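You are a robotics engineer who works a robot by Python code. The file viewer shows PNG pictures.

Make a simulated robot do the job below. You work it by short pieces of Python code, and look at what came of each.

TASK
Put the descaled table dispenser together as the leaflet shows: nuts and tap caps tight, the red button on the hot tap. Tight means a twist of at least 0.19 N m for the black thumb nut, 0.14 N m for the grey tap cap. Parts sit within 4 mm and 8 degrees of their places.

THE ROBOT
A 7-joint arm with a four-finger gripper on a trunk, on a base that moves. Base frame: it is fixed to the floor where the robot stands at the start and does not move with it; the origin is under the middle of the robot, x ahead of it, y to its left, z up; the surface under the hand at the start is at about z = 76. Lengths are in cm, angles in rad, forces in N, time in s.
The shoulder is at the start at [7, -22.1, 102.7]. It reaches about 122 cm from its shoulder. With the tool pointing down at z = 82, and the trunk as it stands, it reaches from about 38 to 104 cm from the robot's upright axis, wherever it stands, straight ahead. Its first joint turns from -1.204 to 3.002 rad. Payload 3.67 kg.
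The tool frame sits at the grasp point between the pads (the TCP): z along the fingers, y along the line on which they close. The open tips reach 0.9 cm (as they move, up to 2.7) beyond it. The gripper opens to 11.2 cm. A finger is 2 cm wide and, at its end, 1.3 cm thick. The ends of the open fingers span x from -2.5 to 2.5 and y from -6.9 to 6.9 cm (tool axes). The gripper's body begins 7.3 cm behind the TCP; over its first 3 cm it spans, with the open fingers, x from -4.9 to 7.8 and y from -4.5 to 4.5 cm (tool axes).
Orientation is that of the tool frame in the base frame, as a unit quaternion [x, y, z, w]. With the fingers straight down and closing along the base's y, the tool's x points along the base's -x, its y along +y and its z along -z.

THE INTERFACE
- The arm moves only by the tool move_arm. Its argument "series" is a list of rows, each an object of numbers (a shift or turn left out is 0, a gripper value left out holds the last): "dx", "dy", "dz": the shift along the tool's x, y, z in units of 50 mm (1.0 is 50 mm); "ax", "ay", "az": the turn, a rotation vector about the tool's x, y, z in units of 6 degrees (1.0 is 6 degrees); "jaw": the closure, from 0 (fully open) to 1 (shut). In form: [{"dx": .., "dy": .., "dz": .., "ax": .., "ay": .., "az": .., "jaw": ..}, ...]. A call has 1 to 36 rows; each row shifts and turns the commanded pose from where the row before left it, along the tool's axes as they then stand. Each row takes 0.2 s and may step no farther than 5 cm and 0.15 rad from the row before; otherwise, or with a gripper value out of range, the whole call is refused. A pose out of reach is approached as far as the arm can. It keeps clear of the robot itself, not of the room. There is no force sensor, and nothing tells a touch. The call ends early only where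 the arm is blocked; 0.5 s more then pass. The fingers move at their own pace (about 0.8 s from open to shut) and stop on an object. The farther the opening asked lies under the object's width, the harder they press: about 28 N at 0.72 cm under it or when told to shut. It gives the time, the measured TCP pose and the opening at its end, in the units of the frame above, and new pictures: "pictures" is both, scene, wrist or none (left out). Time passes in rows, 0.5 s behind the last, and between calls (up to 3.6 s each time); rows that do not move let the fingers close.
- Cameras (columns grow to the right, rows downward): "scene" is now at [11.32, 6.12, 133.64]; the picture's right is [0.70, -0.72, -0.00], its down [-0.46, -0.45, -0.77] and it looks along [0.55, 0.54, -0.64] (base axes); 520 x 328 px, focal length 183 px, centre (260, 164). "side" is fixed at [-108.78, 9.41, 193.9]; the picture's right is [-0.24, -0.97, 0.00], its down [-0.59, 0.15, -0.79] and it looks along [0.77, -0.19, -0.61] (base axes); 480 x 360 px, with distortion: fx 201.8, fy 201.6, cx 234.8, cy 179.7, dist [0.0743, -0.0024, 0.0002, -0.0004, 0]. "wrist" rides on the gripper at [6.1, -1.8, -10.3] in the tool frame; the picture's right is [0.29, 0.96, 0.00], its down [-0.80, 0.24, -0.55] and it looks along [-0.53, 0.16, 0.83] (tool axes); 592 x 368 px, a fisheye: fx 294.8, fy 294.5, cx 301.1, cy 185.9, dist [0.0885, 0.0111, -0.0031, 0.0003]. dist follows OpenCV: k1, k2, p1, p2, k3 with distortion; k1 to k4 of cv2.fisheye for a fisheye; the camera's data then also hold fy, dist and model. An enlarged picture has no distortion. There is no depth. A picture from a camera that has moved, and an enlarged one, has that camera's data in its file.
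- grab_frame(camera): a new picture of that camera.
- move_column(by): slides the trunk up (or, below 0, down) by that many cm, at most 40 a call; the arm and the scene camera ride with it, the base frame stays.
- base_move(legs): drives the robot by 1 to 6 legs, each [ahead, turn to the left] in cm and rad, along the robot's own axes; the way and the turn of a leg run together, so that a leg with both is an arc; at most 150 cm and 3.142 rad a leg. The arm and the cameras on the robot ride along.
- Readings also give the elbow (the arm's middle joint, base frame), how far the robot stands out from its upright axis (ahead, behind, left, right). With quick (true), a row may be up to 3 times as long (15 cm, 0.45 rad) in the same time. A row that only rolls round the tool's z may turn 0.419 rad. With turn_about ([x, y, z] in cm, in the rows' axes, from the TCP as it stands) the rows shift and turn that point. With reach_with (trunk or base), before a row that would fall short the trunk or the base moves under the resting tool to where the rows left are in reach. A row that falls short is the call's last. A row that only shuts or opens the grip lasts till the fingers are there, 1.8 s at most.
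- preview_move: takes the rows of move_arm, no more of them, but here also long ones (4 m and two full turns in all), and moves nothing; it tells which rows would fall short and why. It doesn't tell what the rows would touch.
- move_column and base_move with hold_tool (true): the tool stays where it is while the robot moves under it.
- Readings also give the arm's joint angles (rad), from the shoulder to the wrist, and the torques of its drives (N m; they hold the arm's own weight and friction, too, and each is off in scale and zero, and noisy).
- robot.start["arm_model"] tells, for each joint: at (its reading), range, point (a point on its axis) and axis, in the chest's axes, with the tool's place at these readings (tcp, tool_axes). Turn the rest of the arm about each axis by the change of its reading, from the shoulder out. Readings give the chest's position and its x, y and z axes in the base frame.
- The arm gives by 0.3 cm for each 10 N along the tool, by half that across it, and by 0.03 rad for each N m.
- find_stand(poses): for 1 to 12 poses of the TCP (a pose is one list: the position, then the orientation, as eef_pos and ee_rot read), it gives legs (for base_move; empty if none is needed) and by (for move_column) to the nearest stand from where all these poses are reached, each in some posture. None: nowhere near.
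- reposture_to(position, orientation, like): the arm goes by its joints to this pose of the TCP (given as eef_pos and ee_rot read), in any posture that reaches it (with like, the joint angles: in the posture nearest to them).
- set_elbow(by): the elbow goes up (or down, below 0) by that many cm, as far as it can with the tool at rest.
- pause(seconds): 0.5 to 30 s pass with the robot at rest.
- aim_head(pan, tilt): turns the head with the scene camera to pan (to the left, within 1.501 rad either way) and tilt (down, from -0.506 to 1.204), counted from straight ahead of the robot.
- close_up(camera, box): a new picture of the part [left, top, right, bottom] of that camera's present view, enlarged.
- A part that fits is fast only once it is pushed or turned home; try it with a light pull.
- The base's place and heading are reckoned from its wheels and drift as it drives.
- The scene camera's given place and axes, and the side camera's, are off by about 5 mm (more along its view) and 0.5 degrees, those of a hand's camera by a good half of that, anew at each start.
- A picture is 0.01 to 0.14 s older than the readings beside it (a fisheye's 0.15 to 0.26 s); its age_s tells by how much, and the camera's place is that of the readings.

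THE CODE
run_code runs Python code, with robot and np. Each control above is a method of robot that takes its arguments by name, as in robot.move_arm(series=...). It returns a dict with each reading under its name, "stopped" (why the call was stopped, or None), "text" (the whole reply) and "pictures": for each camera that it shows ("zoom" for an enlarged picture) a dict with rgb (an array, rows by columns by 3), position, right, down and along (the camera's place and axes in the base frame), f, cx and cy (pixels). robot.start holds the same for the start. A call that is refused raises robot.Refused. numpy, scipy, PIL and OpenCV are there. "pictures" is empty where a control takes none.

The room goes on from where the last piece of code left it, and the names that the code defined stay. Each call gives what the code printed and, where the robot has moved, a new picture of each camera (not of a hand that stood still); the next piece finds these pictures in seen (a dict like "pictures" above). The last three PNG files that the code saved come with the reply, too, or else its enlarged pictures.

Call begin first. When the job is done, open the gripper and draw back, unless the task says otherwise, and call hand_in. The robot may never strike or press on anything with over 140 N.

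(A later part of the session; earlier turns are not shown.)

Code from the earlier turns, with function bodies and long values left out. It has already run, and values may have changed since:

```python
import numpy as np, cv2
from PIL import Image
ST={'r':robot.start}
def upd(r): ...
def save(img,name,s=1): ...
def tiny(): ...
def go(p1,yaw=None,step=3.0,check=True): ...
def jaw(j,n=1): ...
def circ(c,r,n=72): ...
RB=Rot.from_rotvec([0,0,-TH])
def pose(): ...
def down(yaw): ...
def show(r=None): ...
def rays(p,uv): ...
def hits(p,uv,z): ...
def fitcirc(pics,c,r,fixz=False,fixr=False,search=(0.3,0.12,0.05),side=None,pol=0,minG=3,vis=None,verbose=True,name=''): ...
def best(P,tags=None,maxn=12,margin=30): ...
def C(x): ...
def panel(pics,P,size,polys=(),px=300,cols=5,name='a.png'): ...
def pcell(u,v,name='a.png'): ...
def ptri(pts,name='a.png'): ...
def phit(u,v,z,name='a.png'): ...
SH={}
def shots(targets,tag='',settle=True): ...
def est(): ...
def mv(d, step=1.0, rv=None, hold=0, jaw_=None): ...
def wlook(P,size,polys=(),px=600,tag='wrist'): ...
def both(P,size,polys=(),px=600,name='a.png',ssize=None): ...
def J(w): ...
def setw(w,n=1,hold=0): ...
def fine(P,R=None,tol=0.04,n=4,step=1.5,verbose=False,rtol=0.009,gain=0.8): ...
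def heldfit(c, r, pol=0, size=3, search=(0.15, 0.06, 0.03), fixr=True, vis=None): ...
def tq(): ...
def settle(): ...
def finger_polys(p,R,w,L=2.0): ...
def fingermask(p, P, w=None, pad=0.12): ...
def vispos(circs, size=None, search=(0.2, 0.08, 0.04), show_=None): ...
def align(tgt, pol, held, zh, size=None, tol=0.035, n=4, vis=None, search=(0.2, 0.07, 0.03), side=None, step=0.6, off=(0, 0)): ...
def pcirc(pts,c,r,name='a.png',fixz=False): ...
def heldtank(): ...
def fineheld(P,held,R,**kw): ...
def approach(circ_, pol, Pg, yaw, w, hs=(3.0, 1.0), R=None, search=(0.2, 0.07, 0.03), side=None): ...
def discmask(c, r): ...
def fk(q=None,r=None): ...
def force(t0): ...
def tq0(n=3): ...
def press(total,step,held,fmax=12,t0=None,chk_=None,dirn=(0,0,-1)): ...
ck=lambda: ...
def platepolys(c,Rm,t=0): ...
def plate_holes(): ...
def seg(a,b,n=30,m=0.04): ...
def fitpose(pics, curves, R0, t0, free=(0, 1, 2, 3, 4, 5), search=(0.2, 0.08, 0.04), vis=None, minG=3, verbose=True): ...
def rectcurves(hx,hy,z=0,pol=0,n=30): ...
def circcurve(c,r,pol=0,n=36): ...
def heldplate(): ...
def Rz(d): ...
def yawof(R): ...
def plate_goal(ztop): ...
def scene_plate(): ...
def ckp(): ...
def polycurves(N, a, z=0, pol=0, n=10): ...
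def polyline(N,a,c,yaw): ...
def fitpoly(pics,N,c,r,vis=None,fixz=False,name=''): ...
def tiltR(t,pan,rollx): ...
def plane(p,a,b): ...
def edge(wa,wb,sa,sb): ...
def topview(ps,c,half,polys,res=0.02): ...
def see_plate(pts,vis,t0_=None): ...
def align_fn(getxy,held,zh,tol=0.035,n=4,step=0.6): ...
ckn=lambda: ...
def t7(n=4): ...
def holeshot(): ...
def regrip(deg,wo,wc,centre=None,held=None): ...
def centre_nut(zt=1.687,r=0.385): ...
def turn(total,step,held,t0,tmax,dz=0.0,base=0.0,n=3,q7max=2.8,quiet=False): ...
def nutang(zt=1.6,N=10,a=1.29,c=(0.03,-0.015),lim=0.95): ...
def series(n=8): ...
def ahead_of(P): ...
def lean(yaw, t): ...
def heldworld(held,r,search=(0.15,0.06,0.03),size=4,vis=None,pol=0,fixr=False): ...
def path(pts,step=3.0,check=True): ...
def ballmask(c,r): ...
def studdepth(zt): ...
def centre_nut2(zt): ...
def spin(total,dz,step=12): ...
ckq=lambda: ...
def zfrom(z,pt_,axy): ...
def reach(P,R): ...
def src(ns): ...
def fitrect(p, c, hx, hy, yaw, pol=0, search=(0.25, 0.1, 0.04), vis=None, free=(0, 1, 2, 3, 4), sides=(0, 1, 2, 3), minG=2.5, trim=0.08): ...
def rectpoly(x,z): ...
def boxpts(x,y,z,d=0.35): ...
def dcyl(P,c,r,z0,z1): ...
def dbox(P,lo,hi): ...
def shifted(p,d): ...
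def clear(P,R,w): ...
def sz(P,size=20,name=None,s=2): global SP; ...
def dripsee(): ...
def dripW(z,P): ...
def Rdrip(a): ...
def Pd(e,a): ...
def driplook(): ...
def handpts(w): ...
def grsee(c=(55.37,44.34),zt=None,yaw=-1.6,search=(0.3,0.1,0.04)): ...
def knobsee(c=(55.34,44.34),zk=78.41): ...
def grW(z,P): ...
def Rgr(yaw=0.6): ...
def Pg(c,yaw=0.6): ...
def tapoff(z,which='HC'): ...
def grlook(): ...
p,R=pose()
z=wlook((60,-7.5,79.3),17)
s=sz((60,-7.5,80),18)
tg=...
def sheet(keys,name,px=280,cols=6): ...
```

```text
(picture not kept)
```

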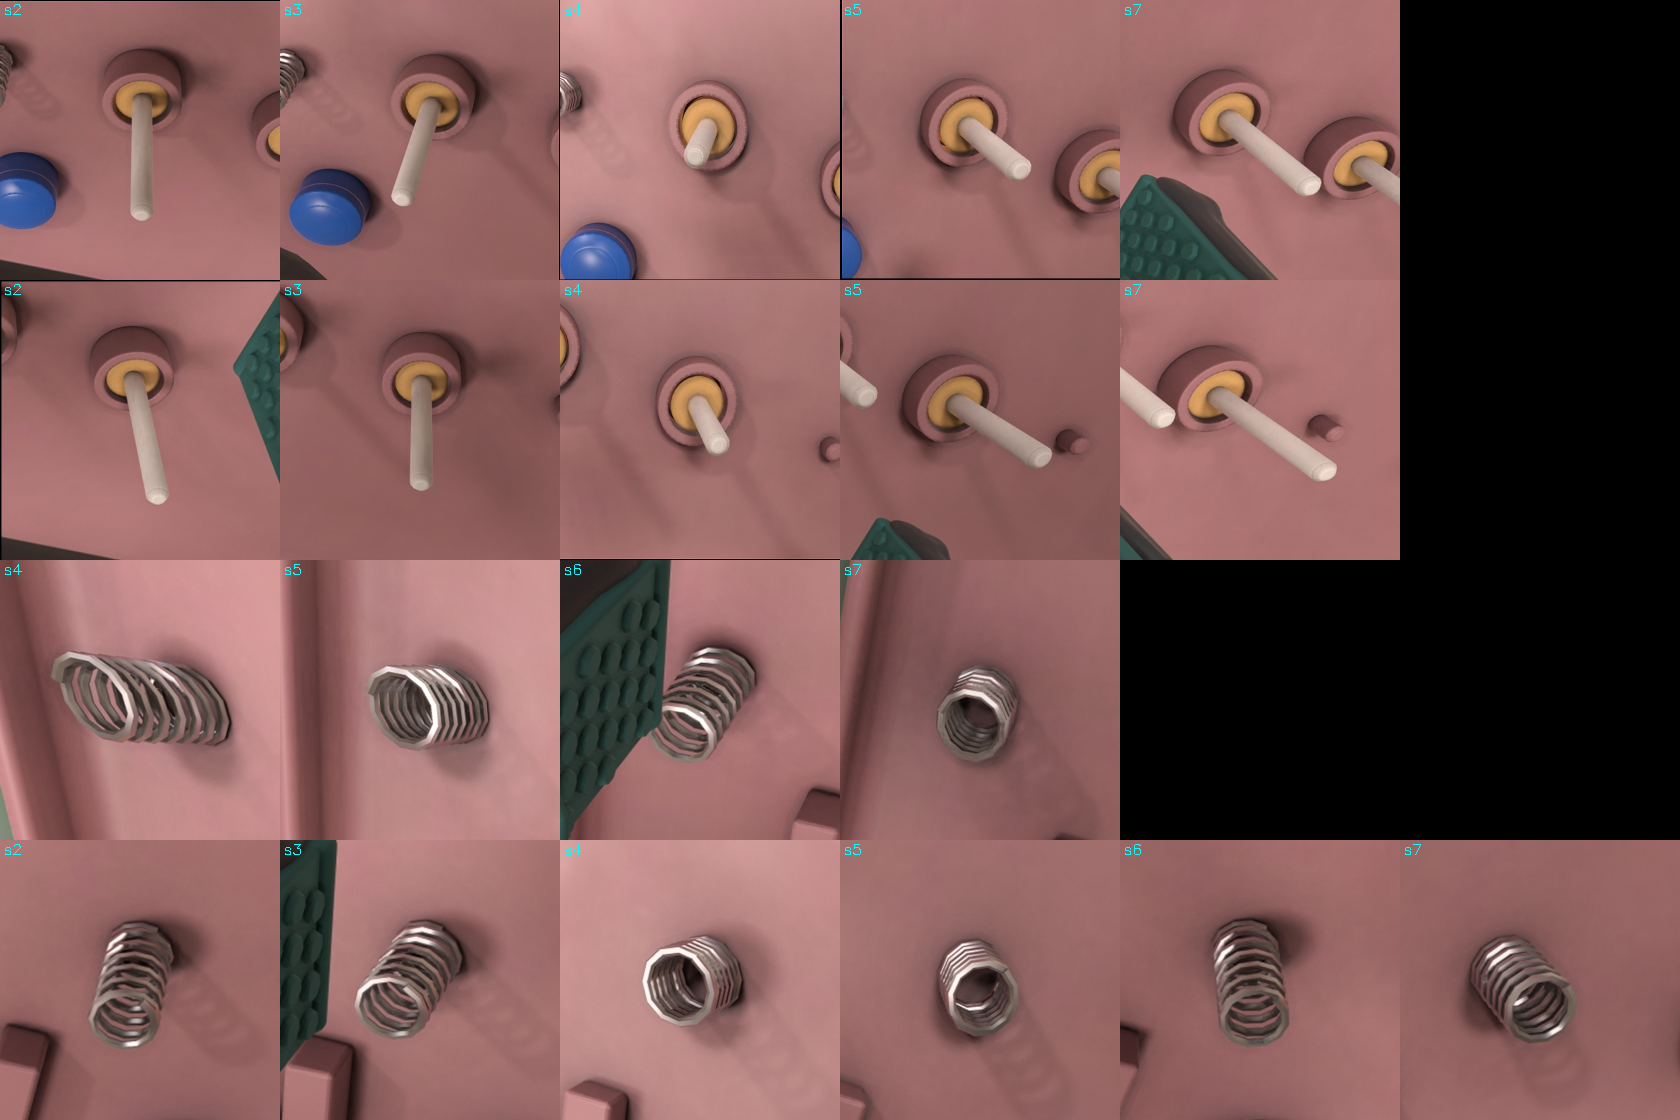

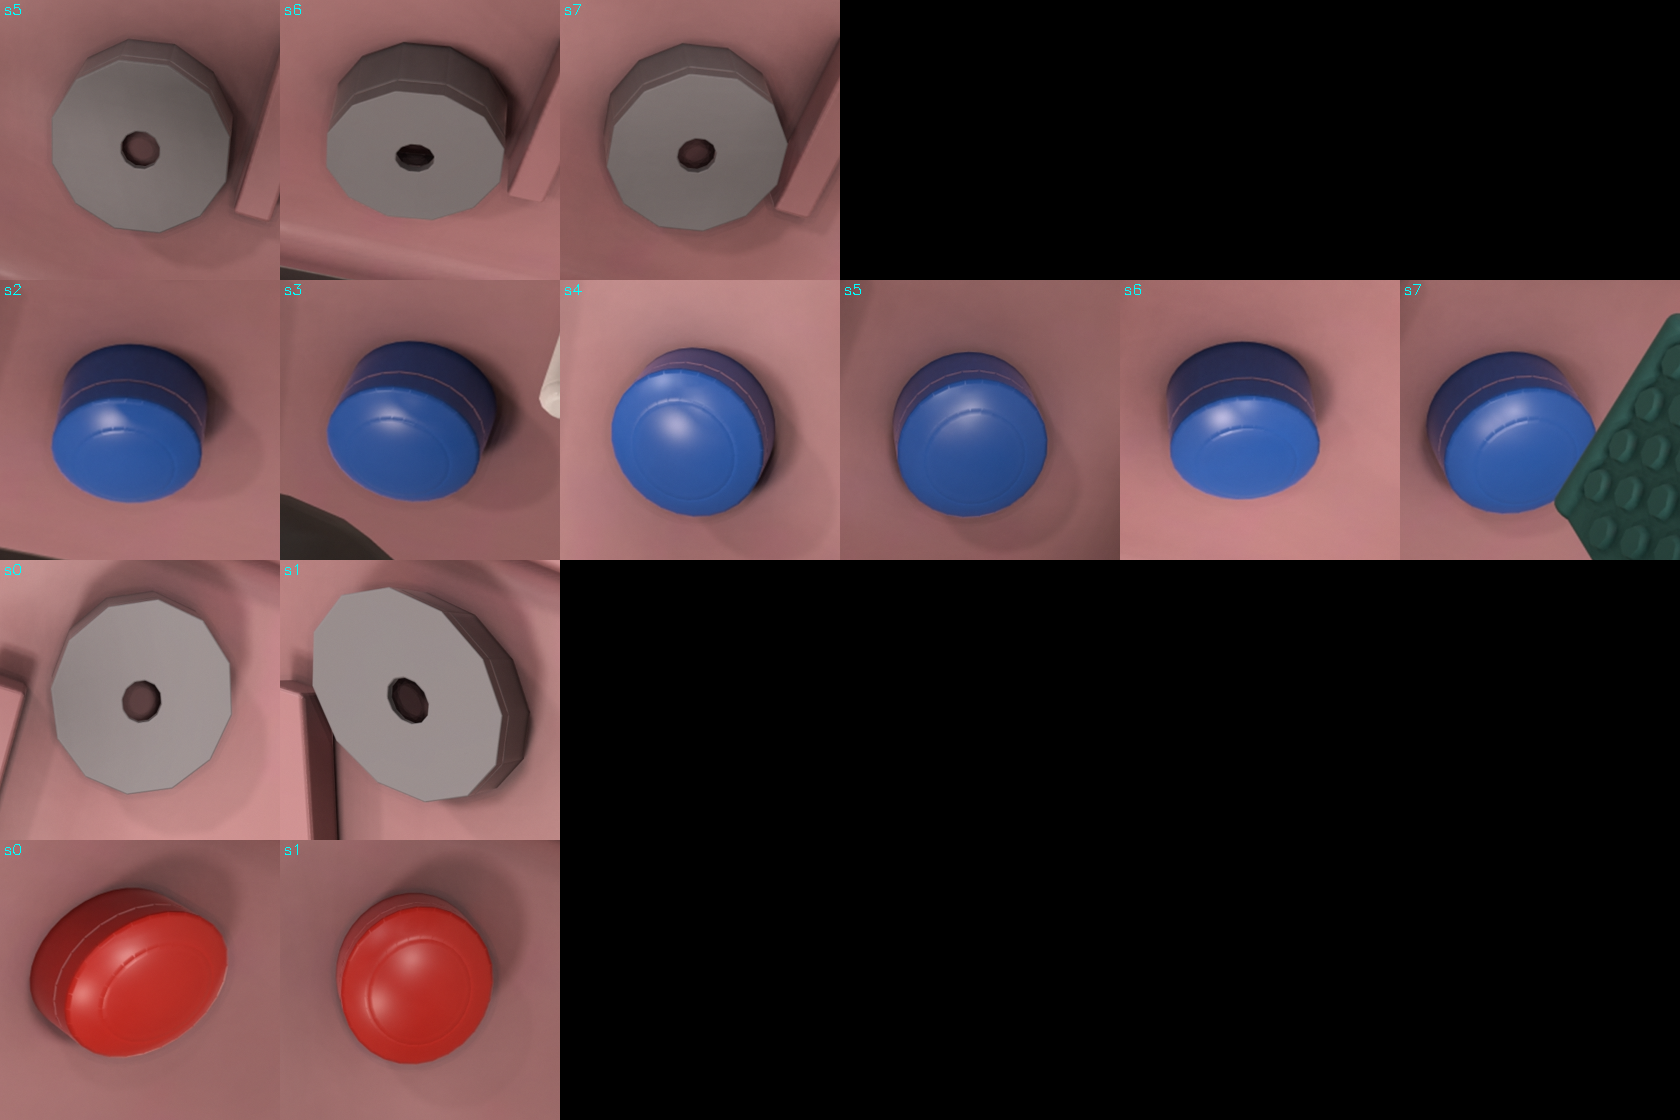

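```python
tiny()
def pan(k,px=280): panel(SH[k][-6:],tg[k][0],tg[k][1],px=px,cols=6,name='p_'+k+'.png');return 'p_'+k+'.png'
def T(k,pts,row):
    cams=[];panel(SH[k][-6:],tg[k][0],tg[k][1],px=280,cols=6,name=None);print(k,end=' ');return ptri([(u,v-280*row) for u,v in pts],None)
T('stR',[(141,213),(401,199),(693,157),(1020,170),(1310,187)],0)
T('stL',[(157,497),(420,484),(719,446),(1042,458),(1326,472)],1)
T('sp1',[(93,697),(403,707),(684,733),(973,724)],2)
T('sp2',[(123,1018),(391,1007),(679,987),(980,998),(1254,1016),(1539,1009)],3)
for k,c in(('stR',(76.3,33.3)),('stL',(76.37,38.3))):
    d=fitcirc(SH[k],np.r_[c,77.3],0.78,pol=-1,side='far',search=(0.25,0.1,0.04),name=k+' disc');globals()['disc_'+k]=d
    o=fitcirc(SH[k],np.r_[c,77.7],1.2,side='far',search=(0.2,0.08,0.04),name=k+' socket')
for k,c in(('bB',(81.2,30.9)),('bR',(53.15,35.7))):
    b=fitcirc(SH[k],np.r_[c,76.5],1.2,side='near',pol=1,search=(0.3,0.1,0.04),name=k+' base',fixz=(k=='bR'));globals()['base_'+k]=b
for k,c in(('cB',(81.75,24.82)),('cF',(53.1,21.9))):
    h=fitcirc(SH[k],np.r_[c,77.9],0.36,pol=1,search=(0.25,0.1,0.04),name=k+' hole');globals()['hole_'+k]=h
panel(SH['stR'],disc_stR[:3],4,[C(disc_stR)],px=330,cols=5,name='a.png')
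b=base_bB;panel(SH['bB'],b[:3]+[0,0,0.8],4,[C(b),circ(b[:3]+[0,0,1.0],b[3]),circ(b[:3]+[0,0,1.4],b[3])],px=420,cols=3,name='b.png');
```

```text
stR tri [76.301 33.333 81.909] [0.012 0.05  0.053 0.122 0.122]
stL tri [76.39  38.374 81.898] [0.03  0.073 0.09  0.119 0.123]
sp1 tri [77.001 16.674 78.309] [0.068 0.063 0.023 0.1  ]
sp2 tri [76.831 28.771 78.191] [0.026 0.07  0.08  0.085 0.004 0.119]
stR disc c [76.229 33.346 77.546] r 0.766 n 4 106 inl 0.80
stR socket c [76.248 33.344 77.608] r 1.202 n 5 135 inl 0.82
stL disc c [76.275 38.298 77.579] r 0.768 n 4 96 inl 0.84
stL socket c [76.298 38.335 77.64 ] r 1.205 n 5 132 inl 0.86
bB base c [81.54  30.823 76.522] r 1.214 n 6 161 inl 0.79
bR base c [53.159 35.614 76.5  ] r 1.193 n 2 66 inl 0.83
cB hole c [81.944 24.777 77.618] r 0.371 n 3 197 inl 0.97
cF hole c [53.096 21.887 77.741] r 0.371 n 2 178 inl 0.74
at 1475 s; pictures: t.png, a.png, b.png
```

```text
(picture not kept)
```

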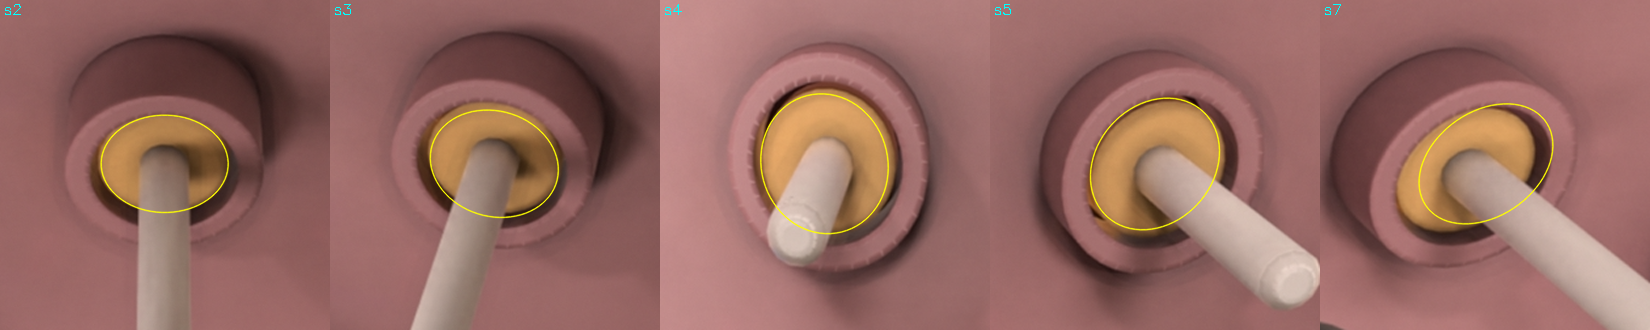

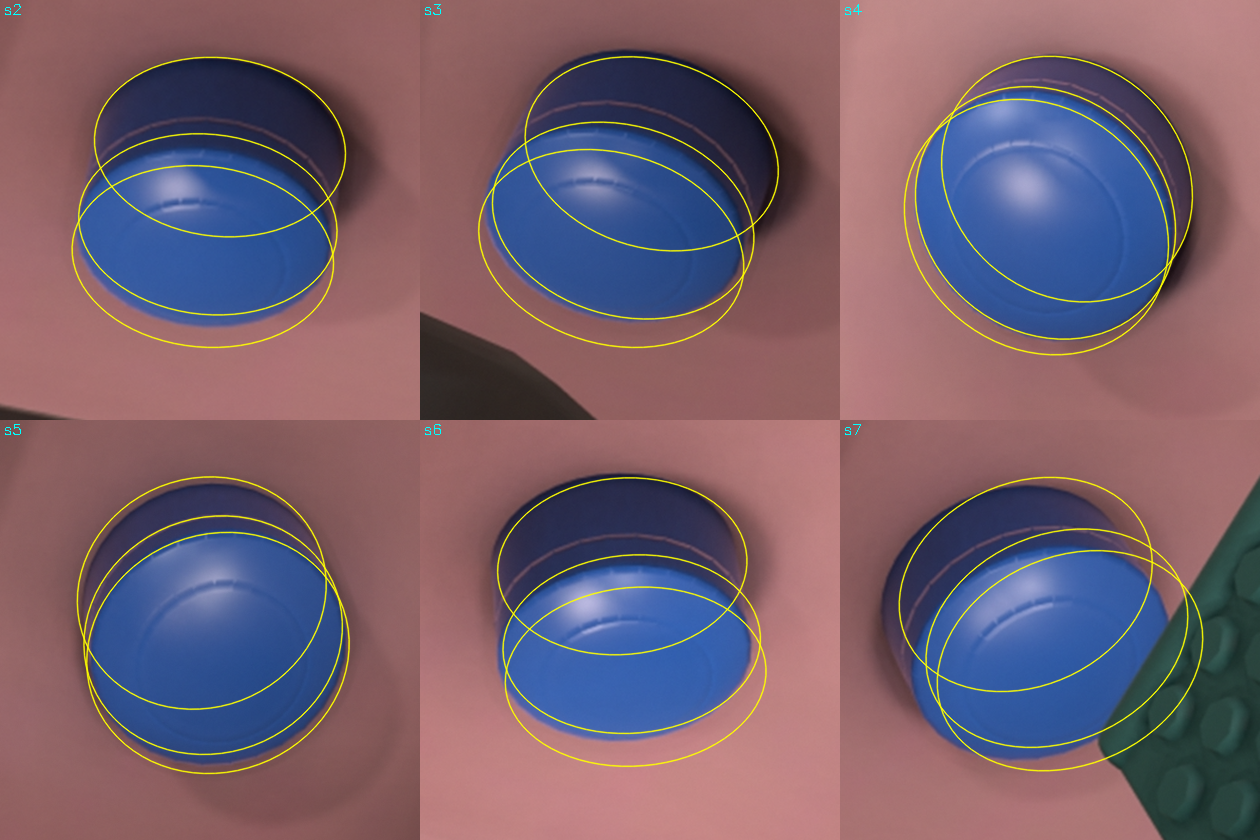

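```python
tiny()
HX=np.array([-1.5,0,0])
def stemsee(c,zoff=0):
    z=wlook(np.r_[c,79.3],8);f=fitcirc([z],np.r_[c,77.47],0.77,fixz=True,fixr=True,pol=-1,side='far',search=(0.25,0.1,0.04),verbose=False)
    h=z['tp']+z['tR']@HX;print('plug',f[:2],'pair',h);return z,f,h
def stempolys(c,zb=76.5): return [circ(np.r_[c,zb+0.97],0.77),circ(np.r_[c,zb+1.0],0.28),circ(np.r_[c,zb+5.3],0.28)]
def over_stem(c):
    setw(2.7);go((c[0]-1.5,c[1],87.5),0);fine((c[0]-1.5,c[1],85.2),down(0),tol=0.15,n=1,step=1);settle();z,f,h=stemsee(c)
    mv(np.r_[f[:2],82.75]-h,0.5);settle();z,f,h=stemsee(f[:2])
    e=np.r_[f[:2]-h[:2],0]
    if np.abs(e).max()>0.06: mv(e*0.9,0.2);settle();z,f,h=stemsee(f[:2])
    s=sz(np.r_[c,80],12);panel([z,s],np.r_[c,79.5],8,stempolys(f[:2]),px=700,name='a.png');return z,f,h
z,f,h=over_stem((76.28,33.34));show()
```

```text
fine 1 err [ 0.056 -0.129  0.087] rot [-0.347  0.572  1.063]
plug [76.276 33.403] pair [76.205 33.46  85.135]
plug [76.395 33.339] pair [76.323 33.317 82.808]
plug [76.389 33.361] pair [76.314 33.32  82.813]
t 1481.5 T [74.85  33.284 82.85 ] yaw -0.2 z [ 0.002 -0.    -1.   ] w 2.63 q [ 1.747  0.229  0.785  1.436 -1.229 -0.878  1.382] stop None
at 1482 s; pictures: scene, wrist, side, t.png, a.png
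```

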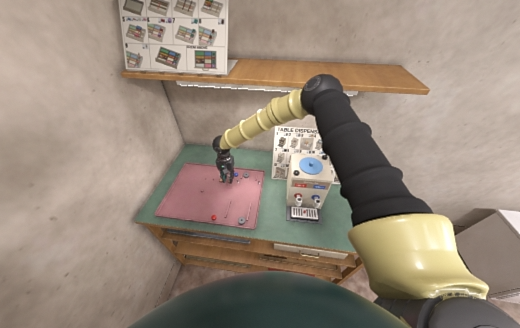

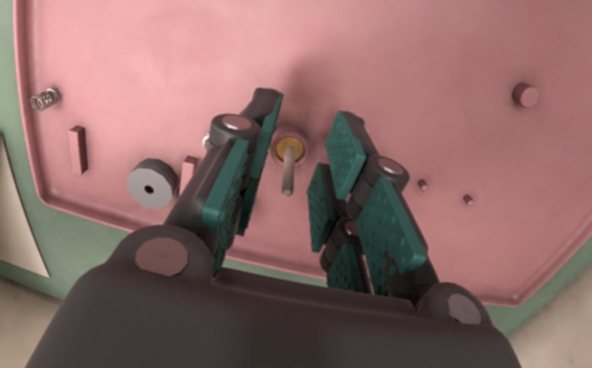

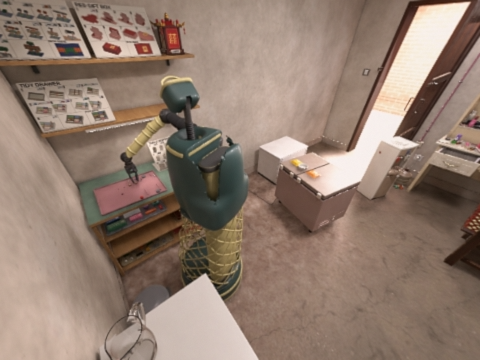

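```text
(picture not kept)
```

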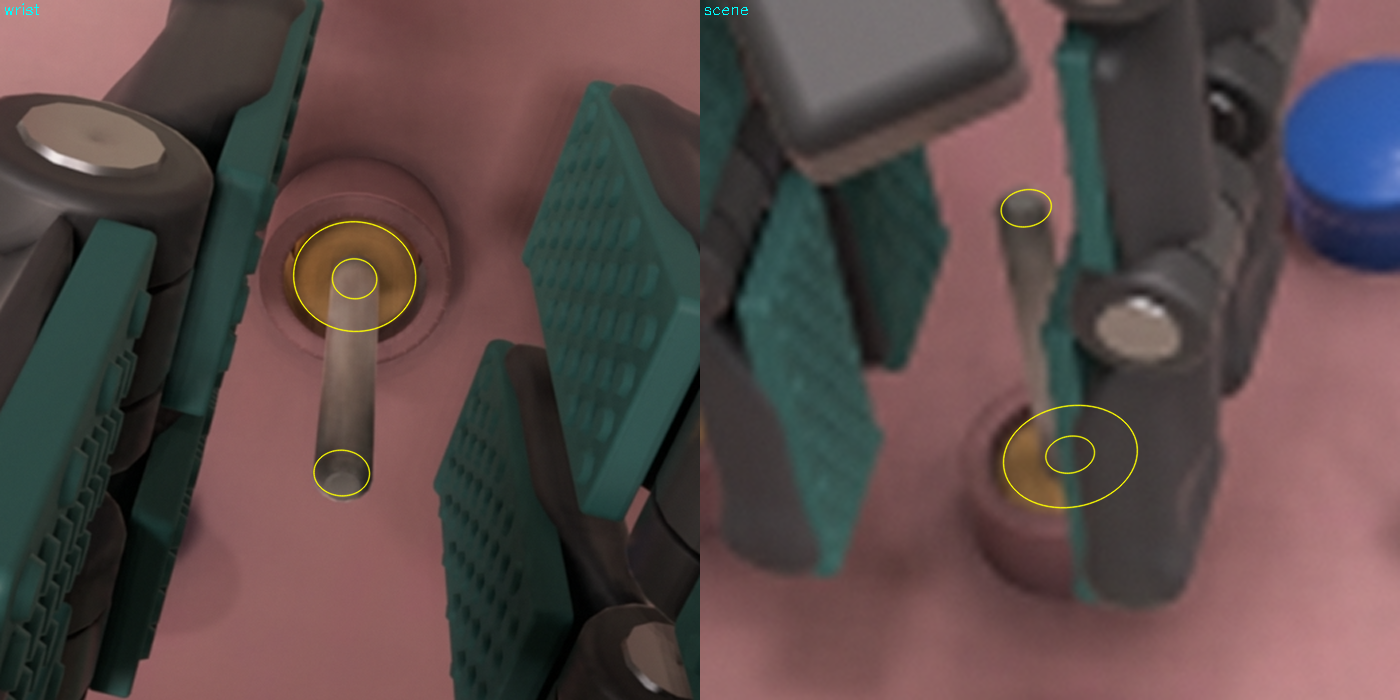

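```python
tiny()
def grab_stem(z,f):
    global SHt
    SHt=z['tR'].T@(np.r_[f[:2],76.5]-z['tp']);print('held bottom',SHt)
    t0=tq0();setw(0.85,n=4,hold=1);jaw(1.0);settle();print('w',ST['r']['gripper_width'],force(t0))
    mv([0,0,0.6],0.15);print(force(t0));mv([0,0,1.4],0.3);print(force(t0));mv([0,0,3],1);settle()
    SHt[1]=0.0
    p,R=est();b=p+R.apply(SHt);z2=wlook(b+[0,0,1.5],7);s=sz(b+[0,0,1.5],11)
    panel([z2,s],b+[0,0,1.5],7,stempolys(b[:2],b[2])+[circ(b,0.77)],px=700,name='a.png');show()
grab_stem(z,f)
```

```text
held bottom [-1.57   0.046  6.313]
w 0.61 [ 0.489 -0.306  1.11 ]
[ 0.403  0.179 -0.083]
[ 0.654 -0.039 -0.245]
t 1489.1 T [74.869 33.352 87.84 ] yaw 0.0 z [-0.002  0.002 -1.   ] w 0.61 q [ 1.81   0.253  0.81   1.477 -1.203 -0.923  1.377] stop None
at 1489 s; pictures: scene, wrist, side, t.png, a.png
```

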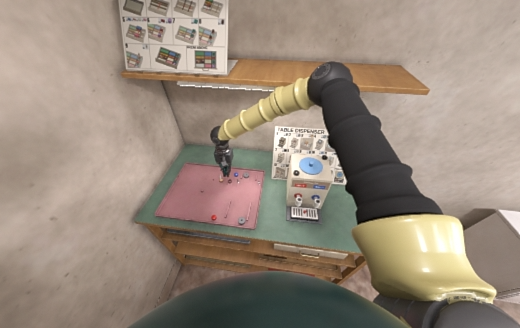

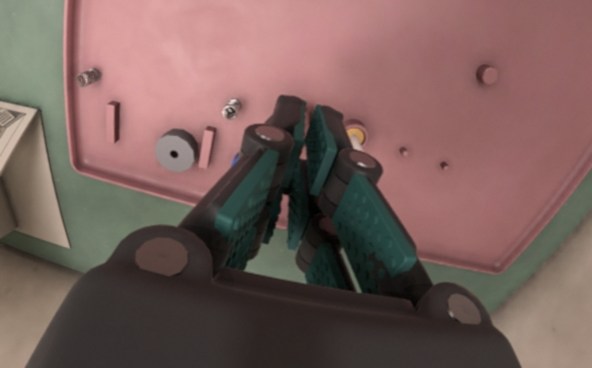

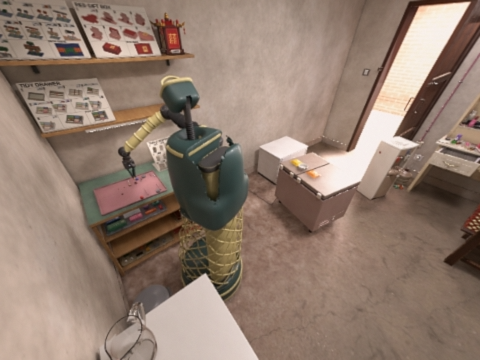

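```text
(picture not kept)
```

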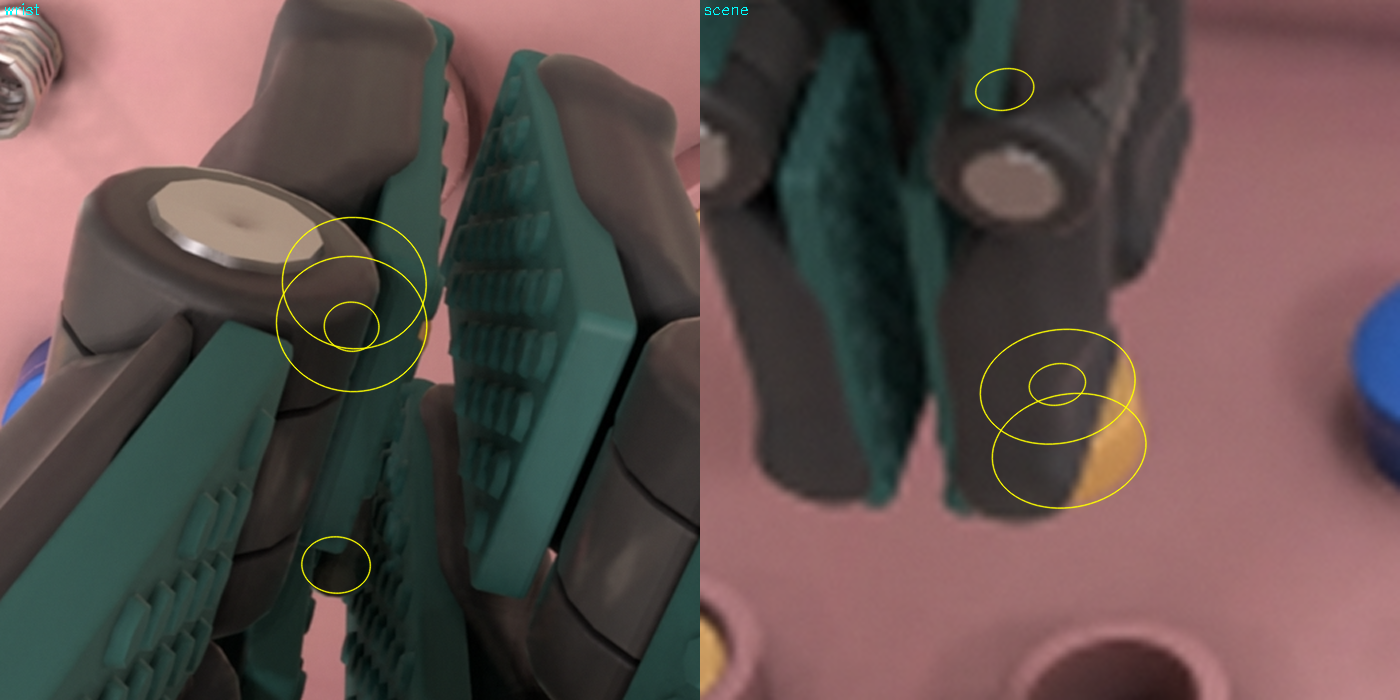

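```python
tiny()
TV=np.array([-0.084,8.0])  # hot minus cold
TZI=89.3
def fit_tap(c,r=0.895,zt=TZI,pol=1,side=None,extra=None,search=(0.25,0.1,0.04)):
    z=wlook(np.r_[c,zt],4.5)
    vis=(lambda p,P: fingermask(p,P)&extra(p,P)) if extra else fingermask
    f=fitcirc([z],np.r_[c,zt],r,fixz=True,fixr=True,pol=pol,side=side,search=search,vis=vis,verbose=False)
    try: g=fitcirc([z],f[:3],r,fixr=True,pol=pol,side=side,search=(0.05,0.03),vis=vis,verbose=False)
    except Exception: g=f
    return z,f,g
TP={'H':np.array([60.04,-3.52]),'C':np.array([60.12,-11.52])}
def tapvia(k):
    o='H' if k=='C' else 'C';z,f,g=fit_tap(TP[o]);print('   ref',o,f[:2],'free z',g[:3]);globals()['ZL']=(z,f)
    return f[:2]+(TV if k=='H' else -TV)
go((72,30,100),0);go((57,10,100),0);go((58.5,-7.0,98.5),0);settle()
z,f,g=fit_tap(TP['C']);print('C direct',f,g,z['tp'])
R0=down(0)
fine(np.r_[TP['C'],90.6]-R0.apply(SHt),R0,tol=0.15,n=1,step=1.0)
align_fn(lambda:tapvia('C'),SHt,89.85,tol=0.04,n=3,step=0.3)
p,R=est();b=p+R.apply(SHt);s=sz(b,9);z2=wlook(b,6);show()
save(np.hstack([panel([ZL[0]],ZL[1][:3],4.5,[C(ZL[1])],px=550,name=None),panel([z2,s],b,6,[circ(b,0.77),C(tapCo)],px=550,name=None)]),'a.png')
```

```text
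C direct [ 60.103 -11.494  89.3     0.895] [ 60.122 -11.501  89.251   0.895] [58.55  -7.139 98.423]
fine 1 err [ 0.058  0.044 -0.045] rot [-4.958 -0.92  -1.082]
   ref H [59.991 -3.555] free z [59.997 -3.547 89.285]
  align [ 60.075 -11.555] e [ 0.011 -0.043 -0.798]
   ref H [60.016 -3.49 ] free z [60.012 -3.494 89.308]
  align [ 60.1  -11.49] e [-0.004 -0.061 -0.096]
   ref H [60.045 -3.569] free z [60.058 -3.55  89.268]
  align [ 60.129 -11.569] e [-0.059 -0.033 -0.011]
   ref H [60.01  -3.612] free z [60.008 -3.615 89.305]
  align [ 60.094 -11.612] e [0.013 0.039 0.007]
t 1501.2 T [ 58.514 -11.736  96.15 ] yaw 0.0 z [-0.001  0.004 -1.   ] w 0.61 q [ 2.498  1.124  0.23   2.335 -1.62  -0.993  1.344] stop None
at 1501 s; pictures: scene, wrist, side, t.png, a.png
```

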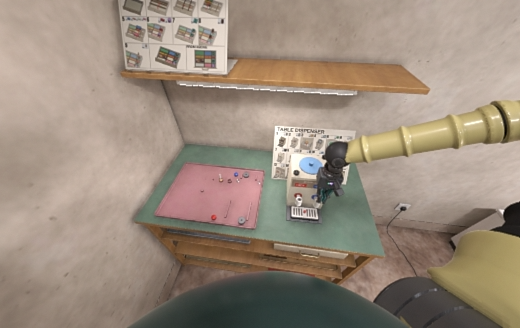

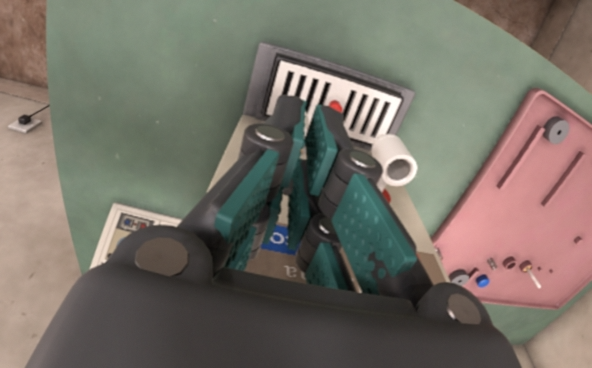

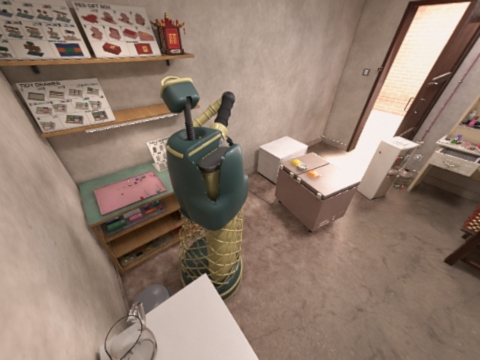

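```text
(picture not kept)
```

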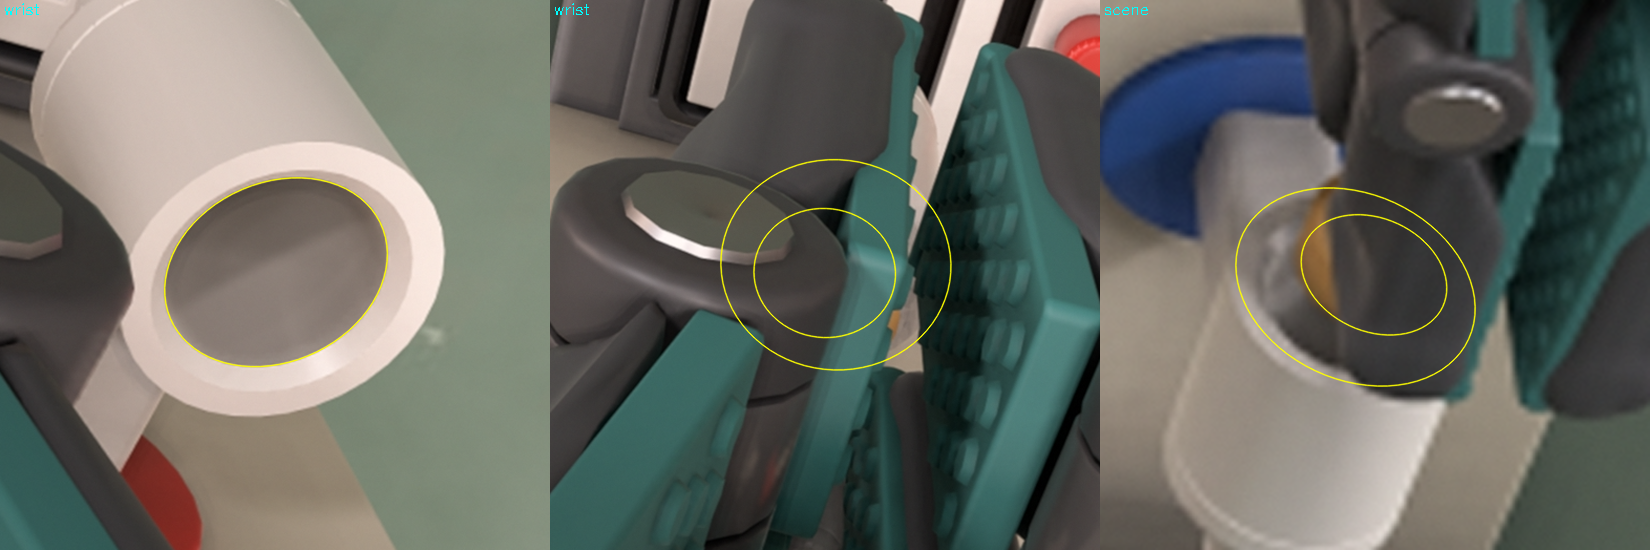

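```python
tiny()
t0=tq0()
press(1.0,0.25,SHt,fmax=3.5,t0=t0)
settle();xy=tapvia('C');p,R=est();h=p+R.apply(SHt);print(xy-h[:2],h,clear(p,R,0.6))
```

```text
cmd 0.25 [ 60.074 -11.582  89.615] lag 0.03 F [ 0.2 -0.2 -1. ] 
  cmd 0.50 [ 60.103 -11.556  89.419] lag 0.08 F [ 0.4 -0.1 -0.9] 
  cmd 0.75 [ 60.045 -11.569  89.191] lag 0.10 F [-0.3 -0.3  0.5] 
  cmd 1.00 [ 59.994 -11.489  88.994] lag 0.16 F [ 0.3 -0.2 -0.8] 
   ref H [59.979 -3.458] free z [59.972 -3.468 89.316]
[0.062 0.022] [ 60.001 -11.479  89.005] {'H': 6.06, 'C': 3.3, 'wall': 2.91, 'nut': 5.58, 'low': 92.75, 'body': 102.6}
at 1506 s; pictures: scene, wrist, side, t.png
```

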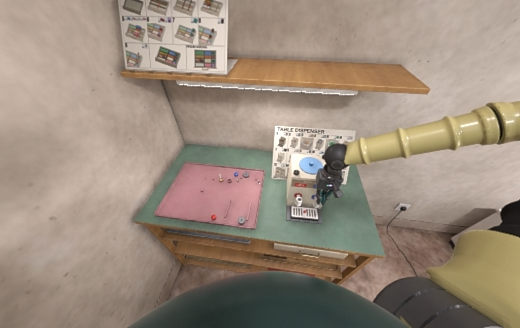

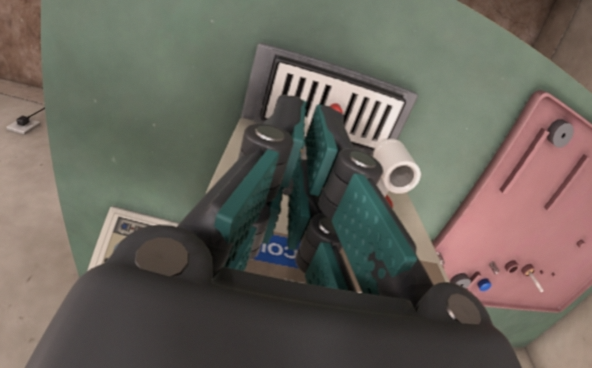

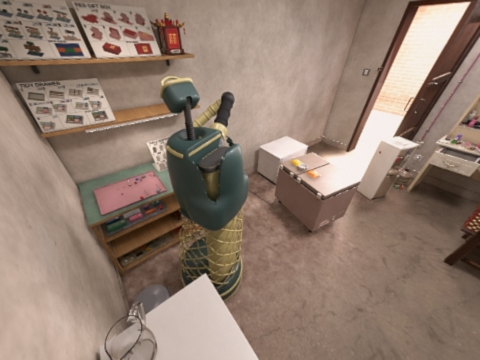

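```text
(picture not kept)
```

```python
tiny()
mv([0.04,0.01,-0.6],0.2);print(force(t0));mv([0,0,-0.6],0.2);print(force(t0));mv([0,0,-0.6],0.2);print(force(t0))
settle();xy=tapvia('C');p,R=est();h=p+R.apply(SHt);print(xy-h[:2],h,clear(p,R,0.6))
t0=tq0();press(0.9,0.15,SHt,fmax=3.0,t0=t0);p,R=est();print(clear(p,R,0.6))
```

```text
[-0.18   0.115 -0.458]
[ 0.171  0.148 -0.769]
[ 0.659 -0.65  -1.076]
   ref H [59.978 -3.702] free z [60.009 -3.655 89.233]
[-0.025 -0.004] [ 60.087 -11.698  87.1  ] {'H': 5.47, 'C': 1.4, 'wall': 1.42, 'nut': 5.45, 'low': 90.85, 'body': 100.7}
  cmd 0.15 [ 60.042 -11.642  86.985] lag 0.03 F [-0.6 -0.3  0.2] 
  cmd 0.30 [ 60.153 -11.504  86.744] lag -0.06 F [-0.1 -0.  -2. ] 
  cmd 0.45 [ 60.019 -11.568  86.696] lag 0.05 F [ 0.4  0.  -0. ] 
  cmd 0.60 [ 60.186 -11.542  86.488] lag -0.01 F [-0.5  0.5 -0.8] 
  cmd 0.75 [ 60.019 -11.638  86.488] lag 0.14 F [-0.5 -0.   1.6] 
  cmd 0.90 [ 60.059 -11.621  86.477] lag 0.28 F [-0.8 -0.5  3.6] 
{'H': 5.26, 'C': 0.78, 'wall': 0.93, 'nut': 5.35, 'low': 90.23, 'body': 100.08}
at 1514 s; pictures: scene, wrist, side, t.png
```

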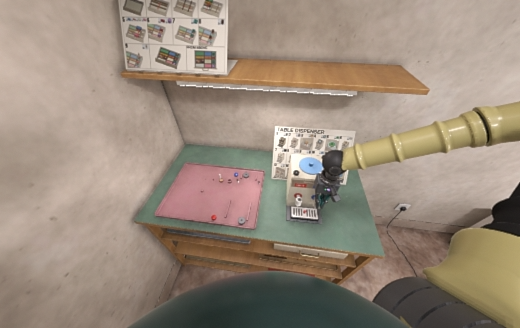

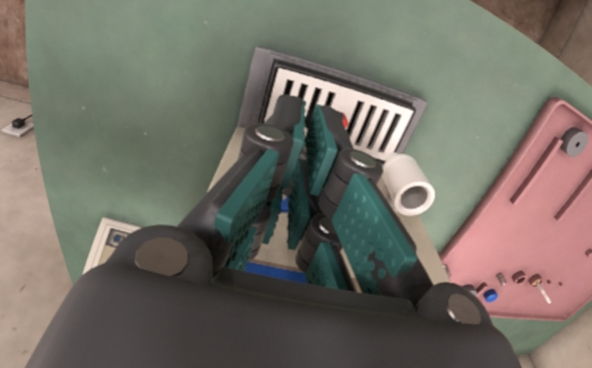

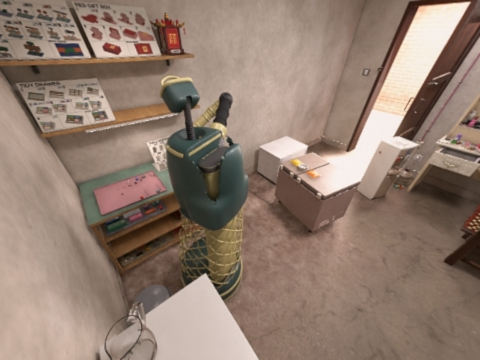

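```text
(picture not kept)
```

```python
tiny()
def release_stem(k):
    mv([0,0,0.2],0.1);setw(0.9,n=1,hold=1);setw(2.7,n=5,hold=1);mv([0,0,3.0],0.6);settle()
    z,f,g=fit_tap(TP[k]);z2=wlook(np.r_[TP[k],90],7);s=sz(np.r_[TP[k],90],12)
    pol=[C(f),circ(np.r_[f[:2],91.8],0.29)];print(f,g)
    panel([z2,s],np.r_[TP[k],90],7,pol,px=700,name='a.png');show()
release_stem('C')
```

```text
[ 60.069 -11.628  89.3     0.895] [ 60.052 -11.634  89.34    0.895]
t 1518.5 T [ 58.466 -11.769  95.75 ] yaw 0.0 z [-0.002  0.    -1.   ] w 2.62 q [ 2.487  1.122  0.236  2.334 -1.625 -0.993  1.347] stop None
at 1519 s; pictures: scene, wrist, side, t.png, a.png
```

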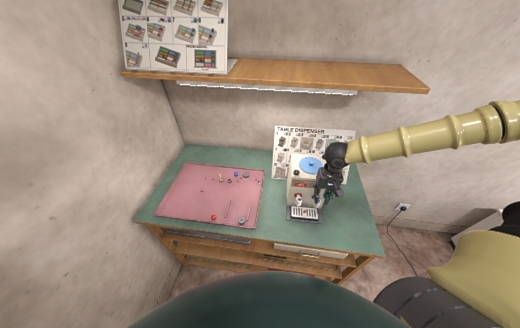

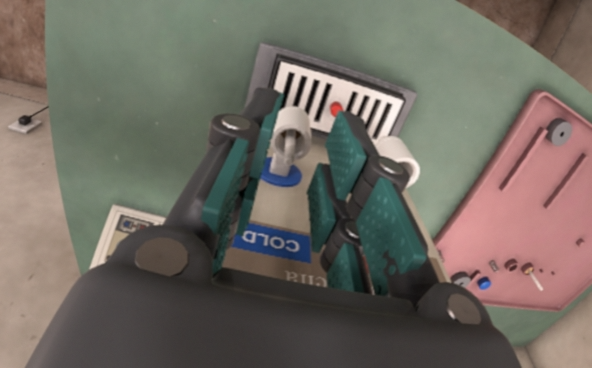

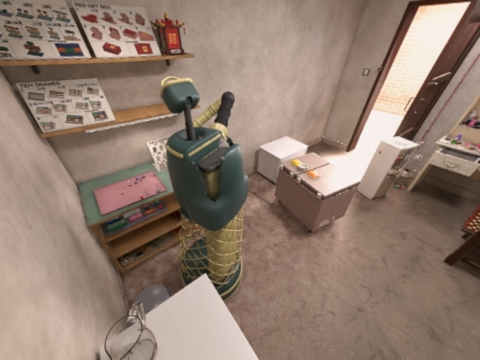

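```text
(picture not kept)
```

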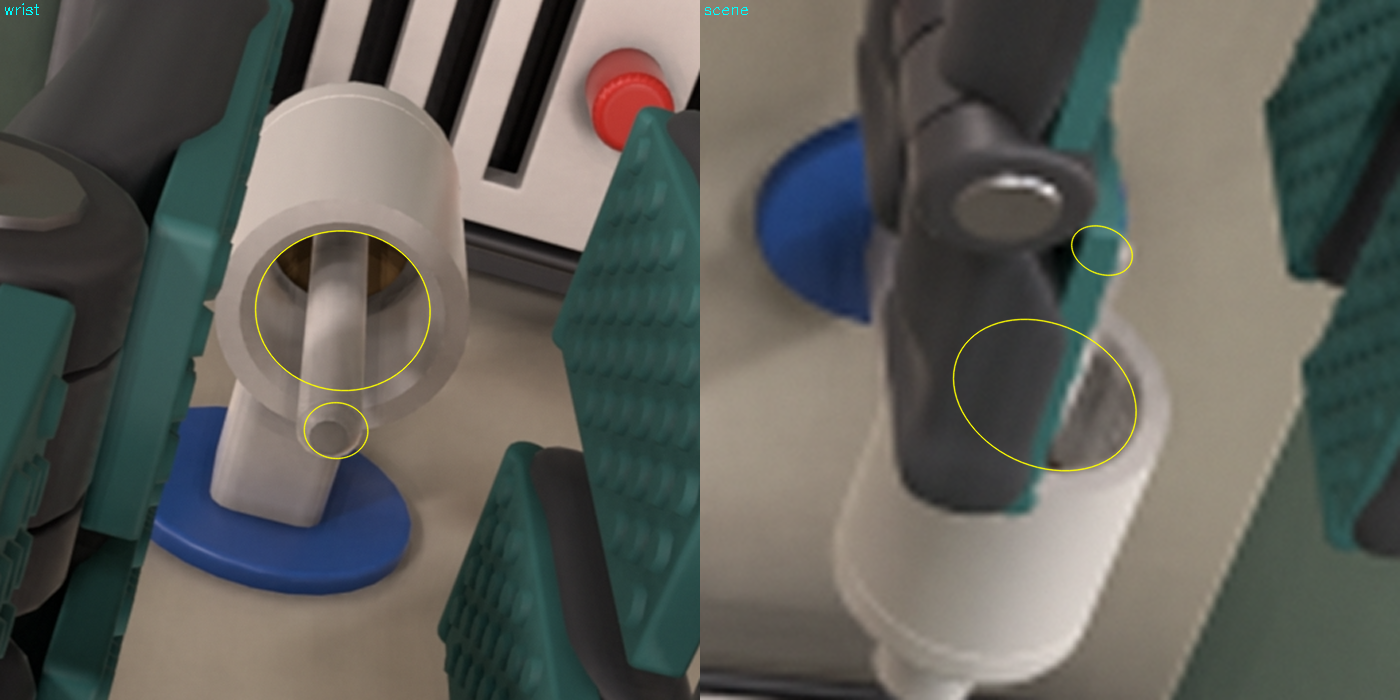

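```python
tiny()
go((57,-11,99),0);go((57,10,99),0);go((72,34,92),0)
z,f,h=over_stem((76.36,38.33));save(np.asarray(Image.open('a.png')),'b.png');show()
```

```text
fine 1 err [-0.101 -0.025  0.098] rot [-1.365 -2.824 -0.358]
plug [76.468 38.308] pair [76.445 38.339 85.126]
plug [76.365 38.338] pair [76.476 38.273 82.761]
plug [76.359 38.343] pair [76.323 38.351 82.679]
t 1529.4 T [74.801 38.387 82.64 ] yaw 0.0 z [-0.001  0.004 -1.   ] w 2.62 q [ 1.709  0.161  0.833  1.335 -1.204 -0.923  1.365] stop None
at 1529 s; pictures: scene, wrist, side, t.png, a.png, b.png
```

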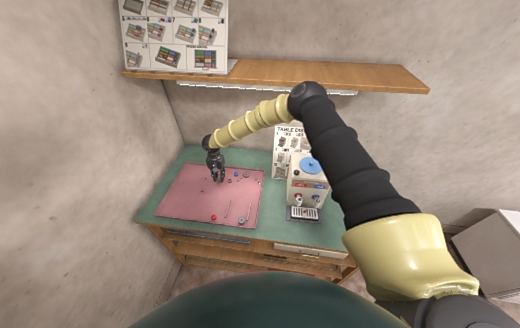

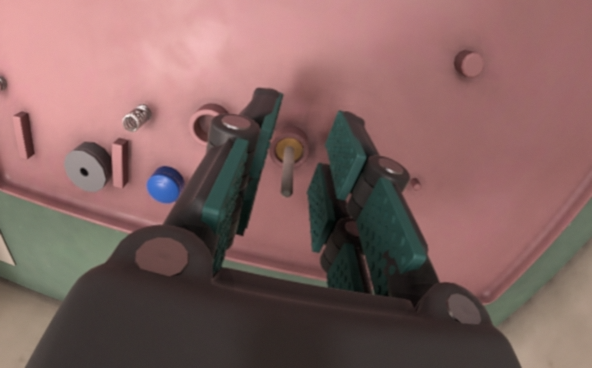

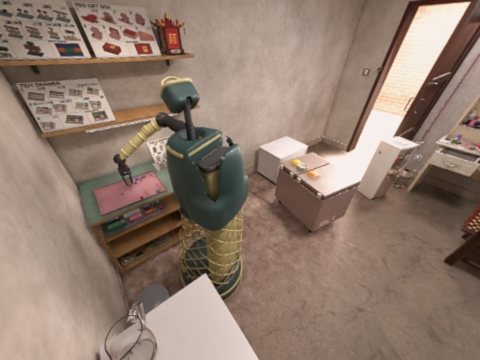

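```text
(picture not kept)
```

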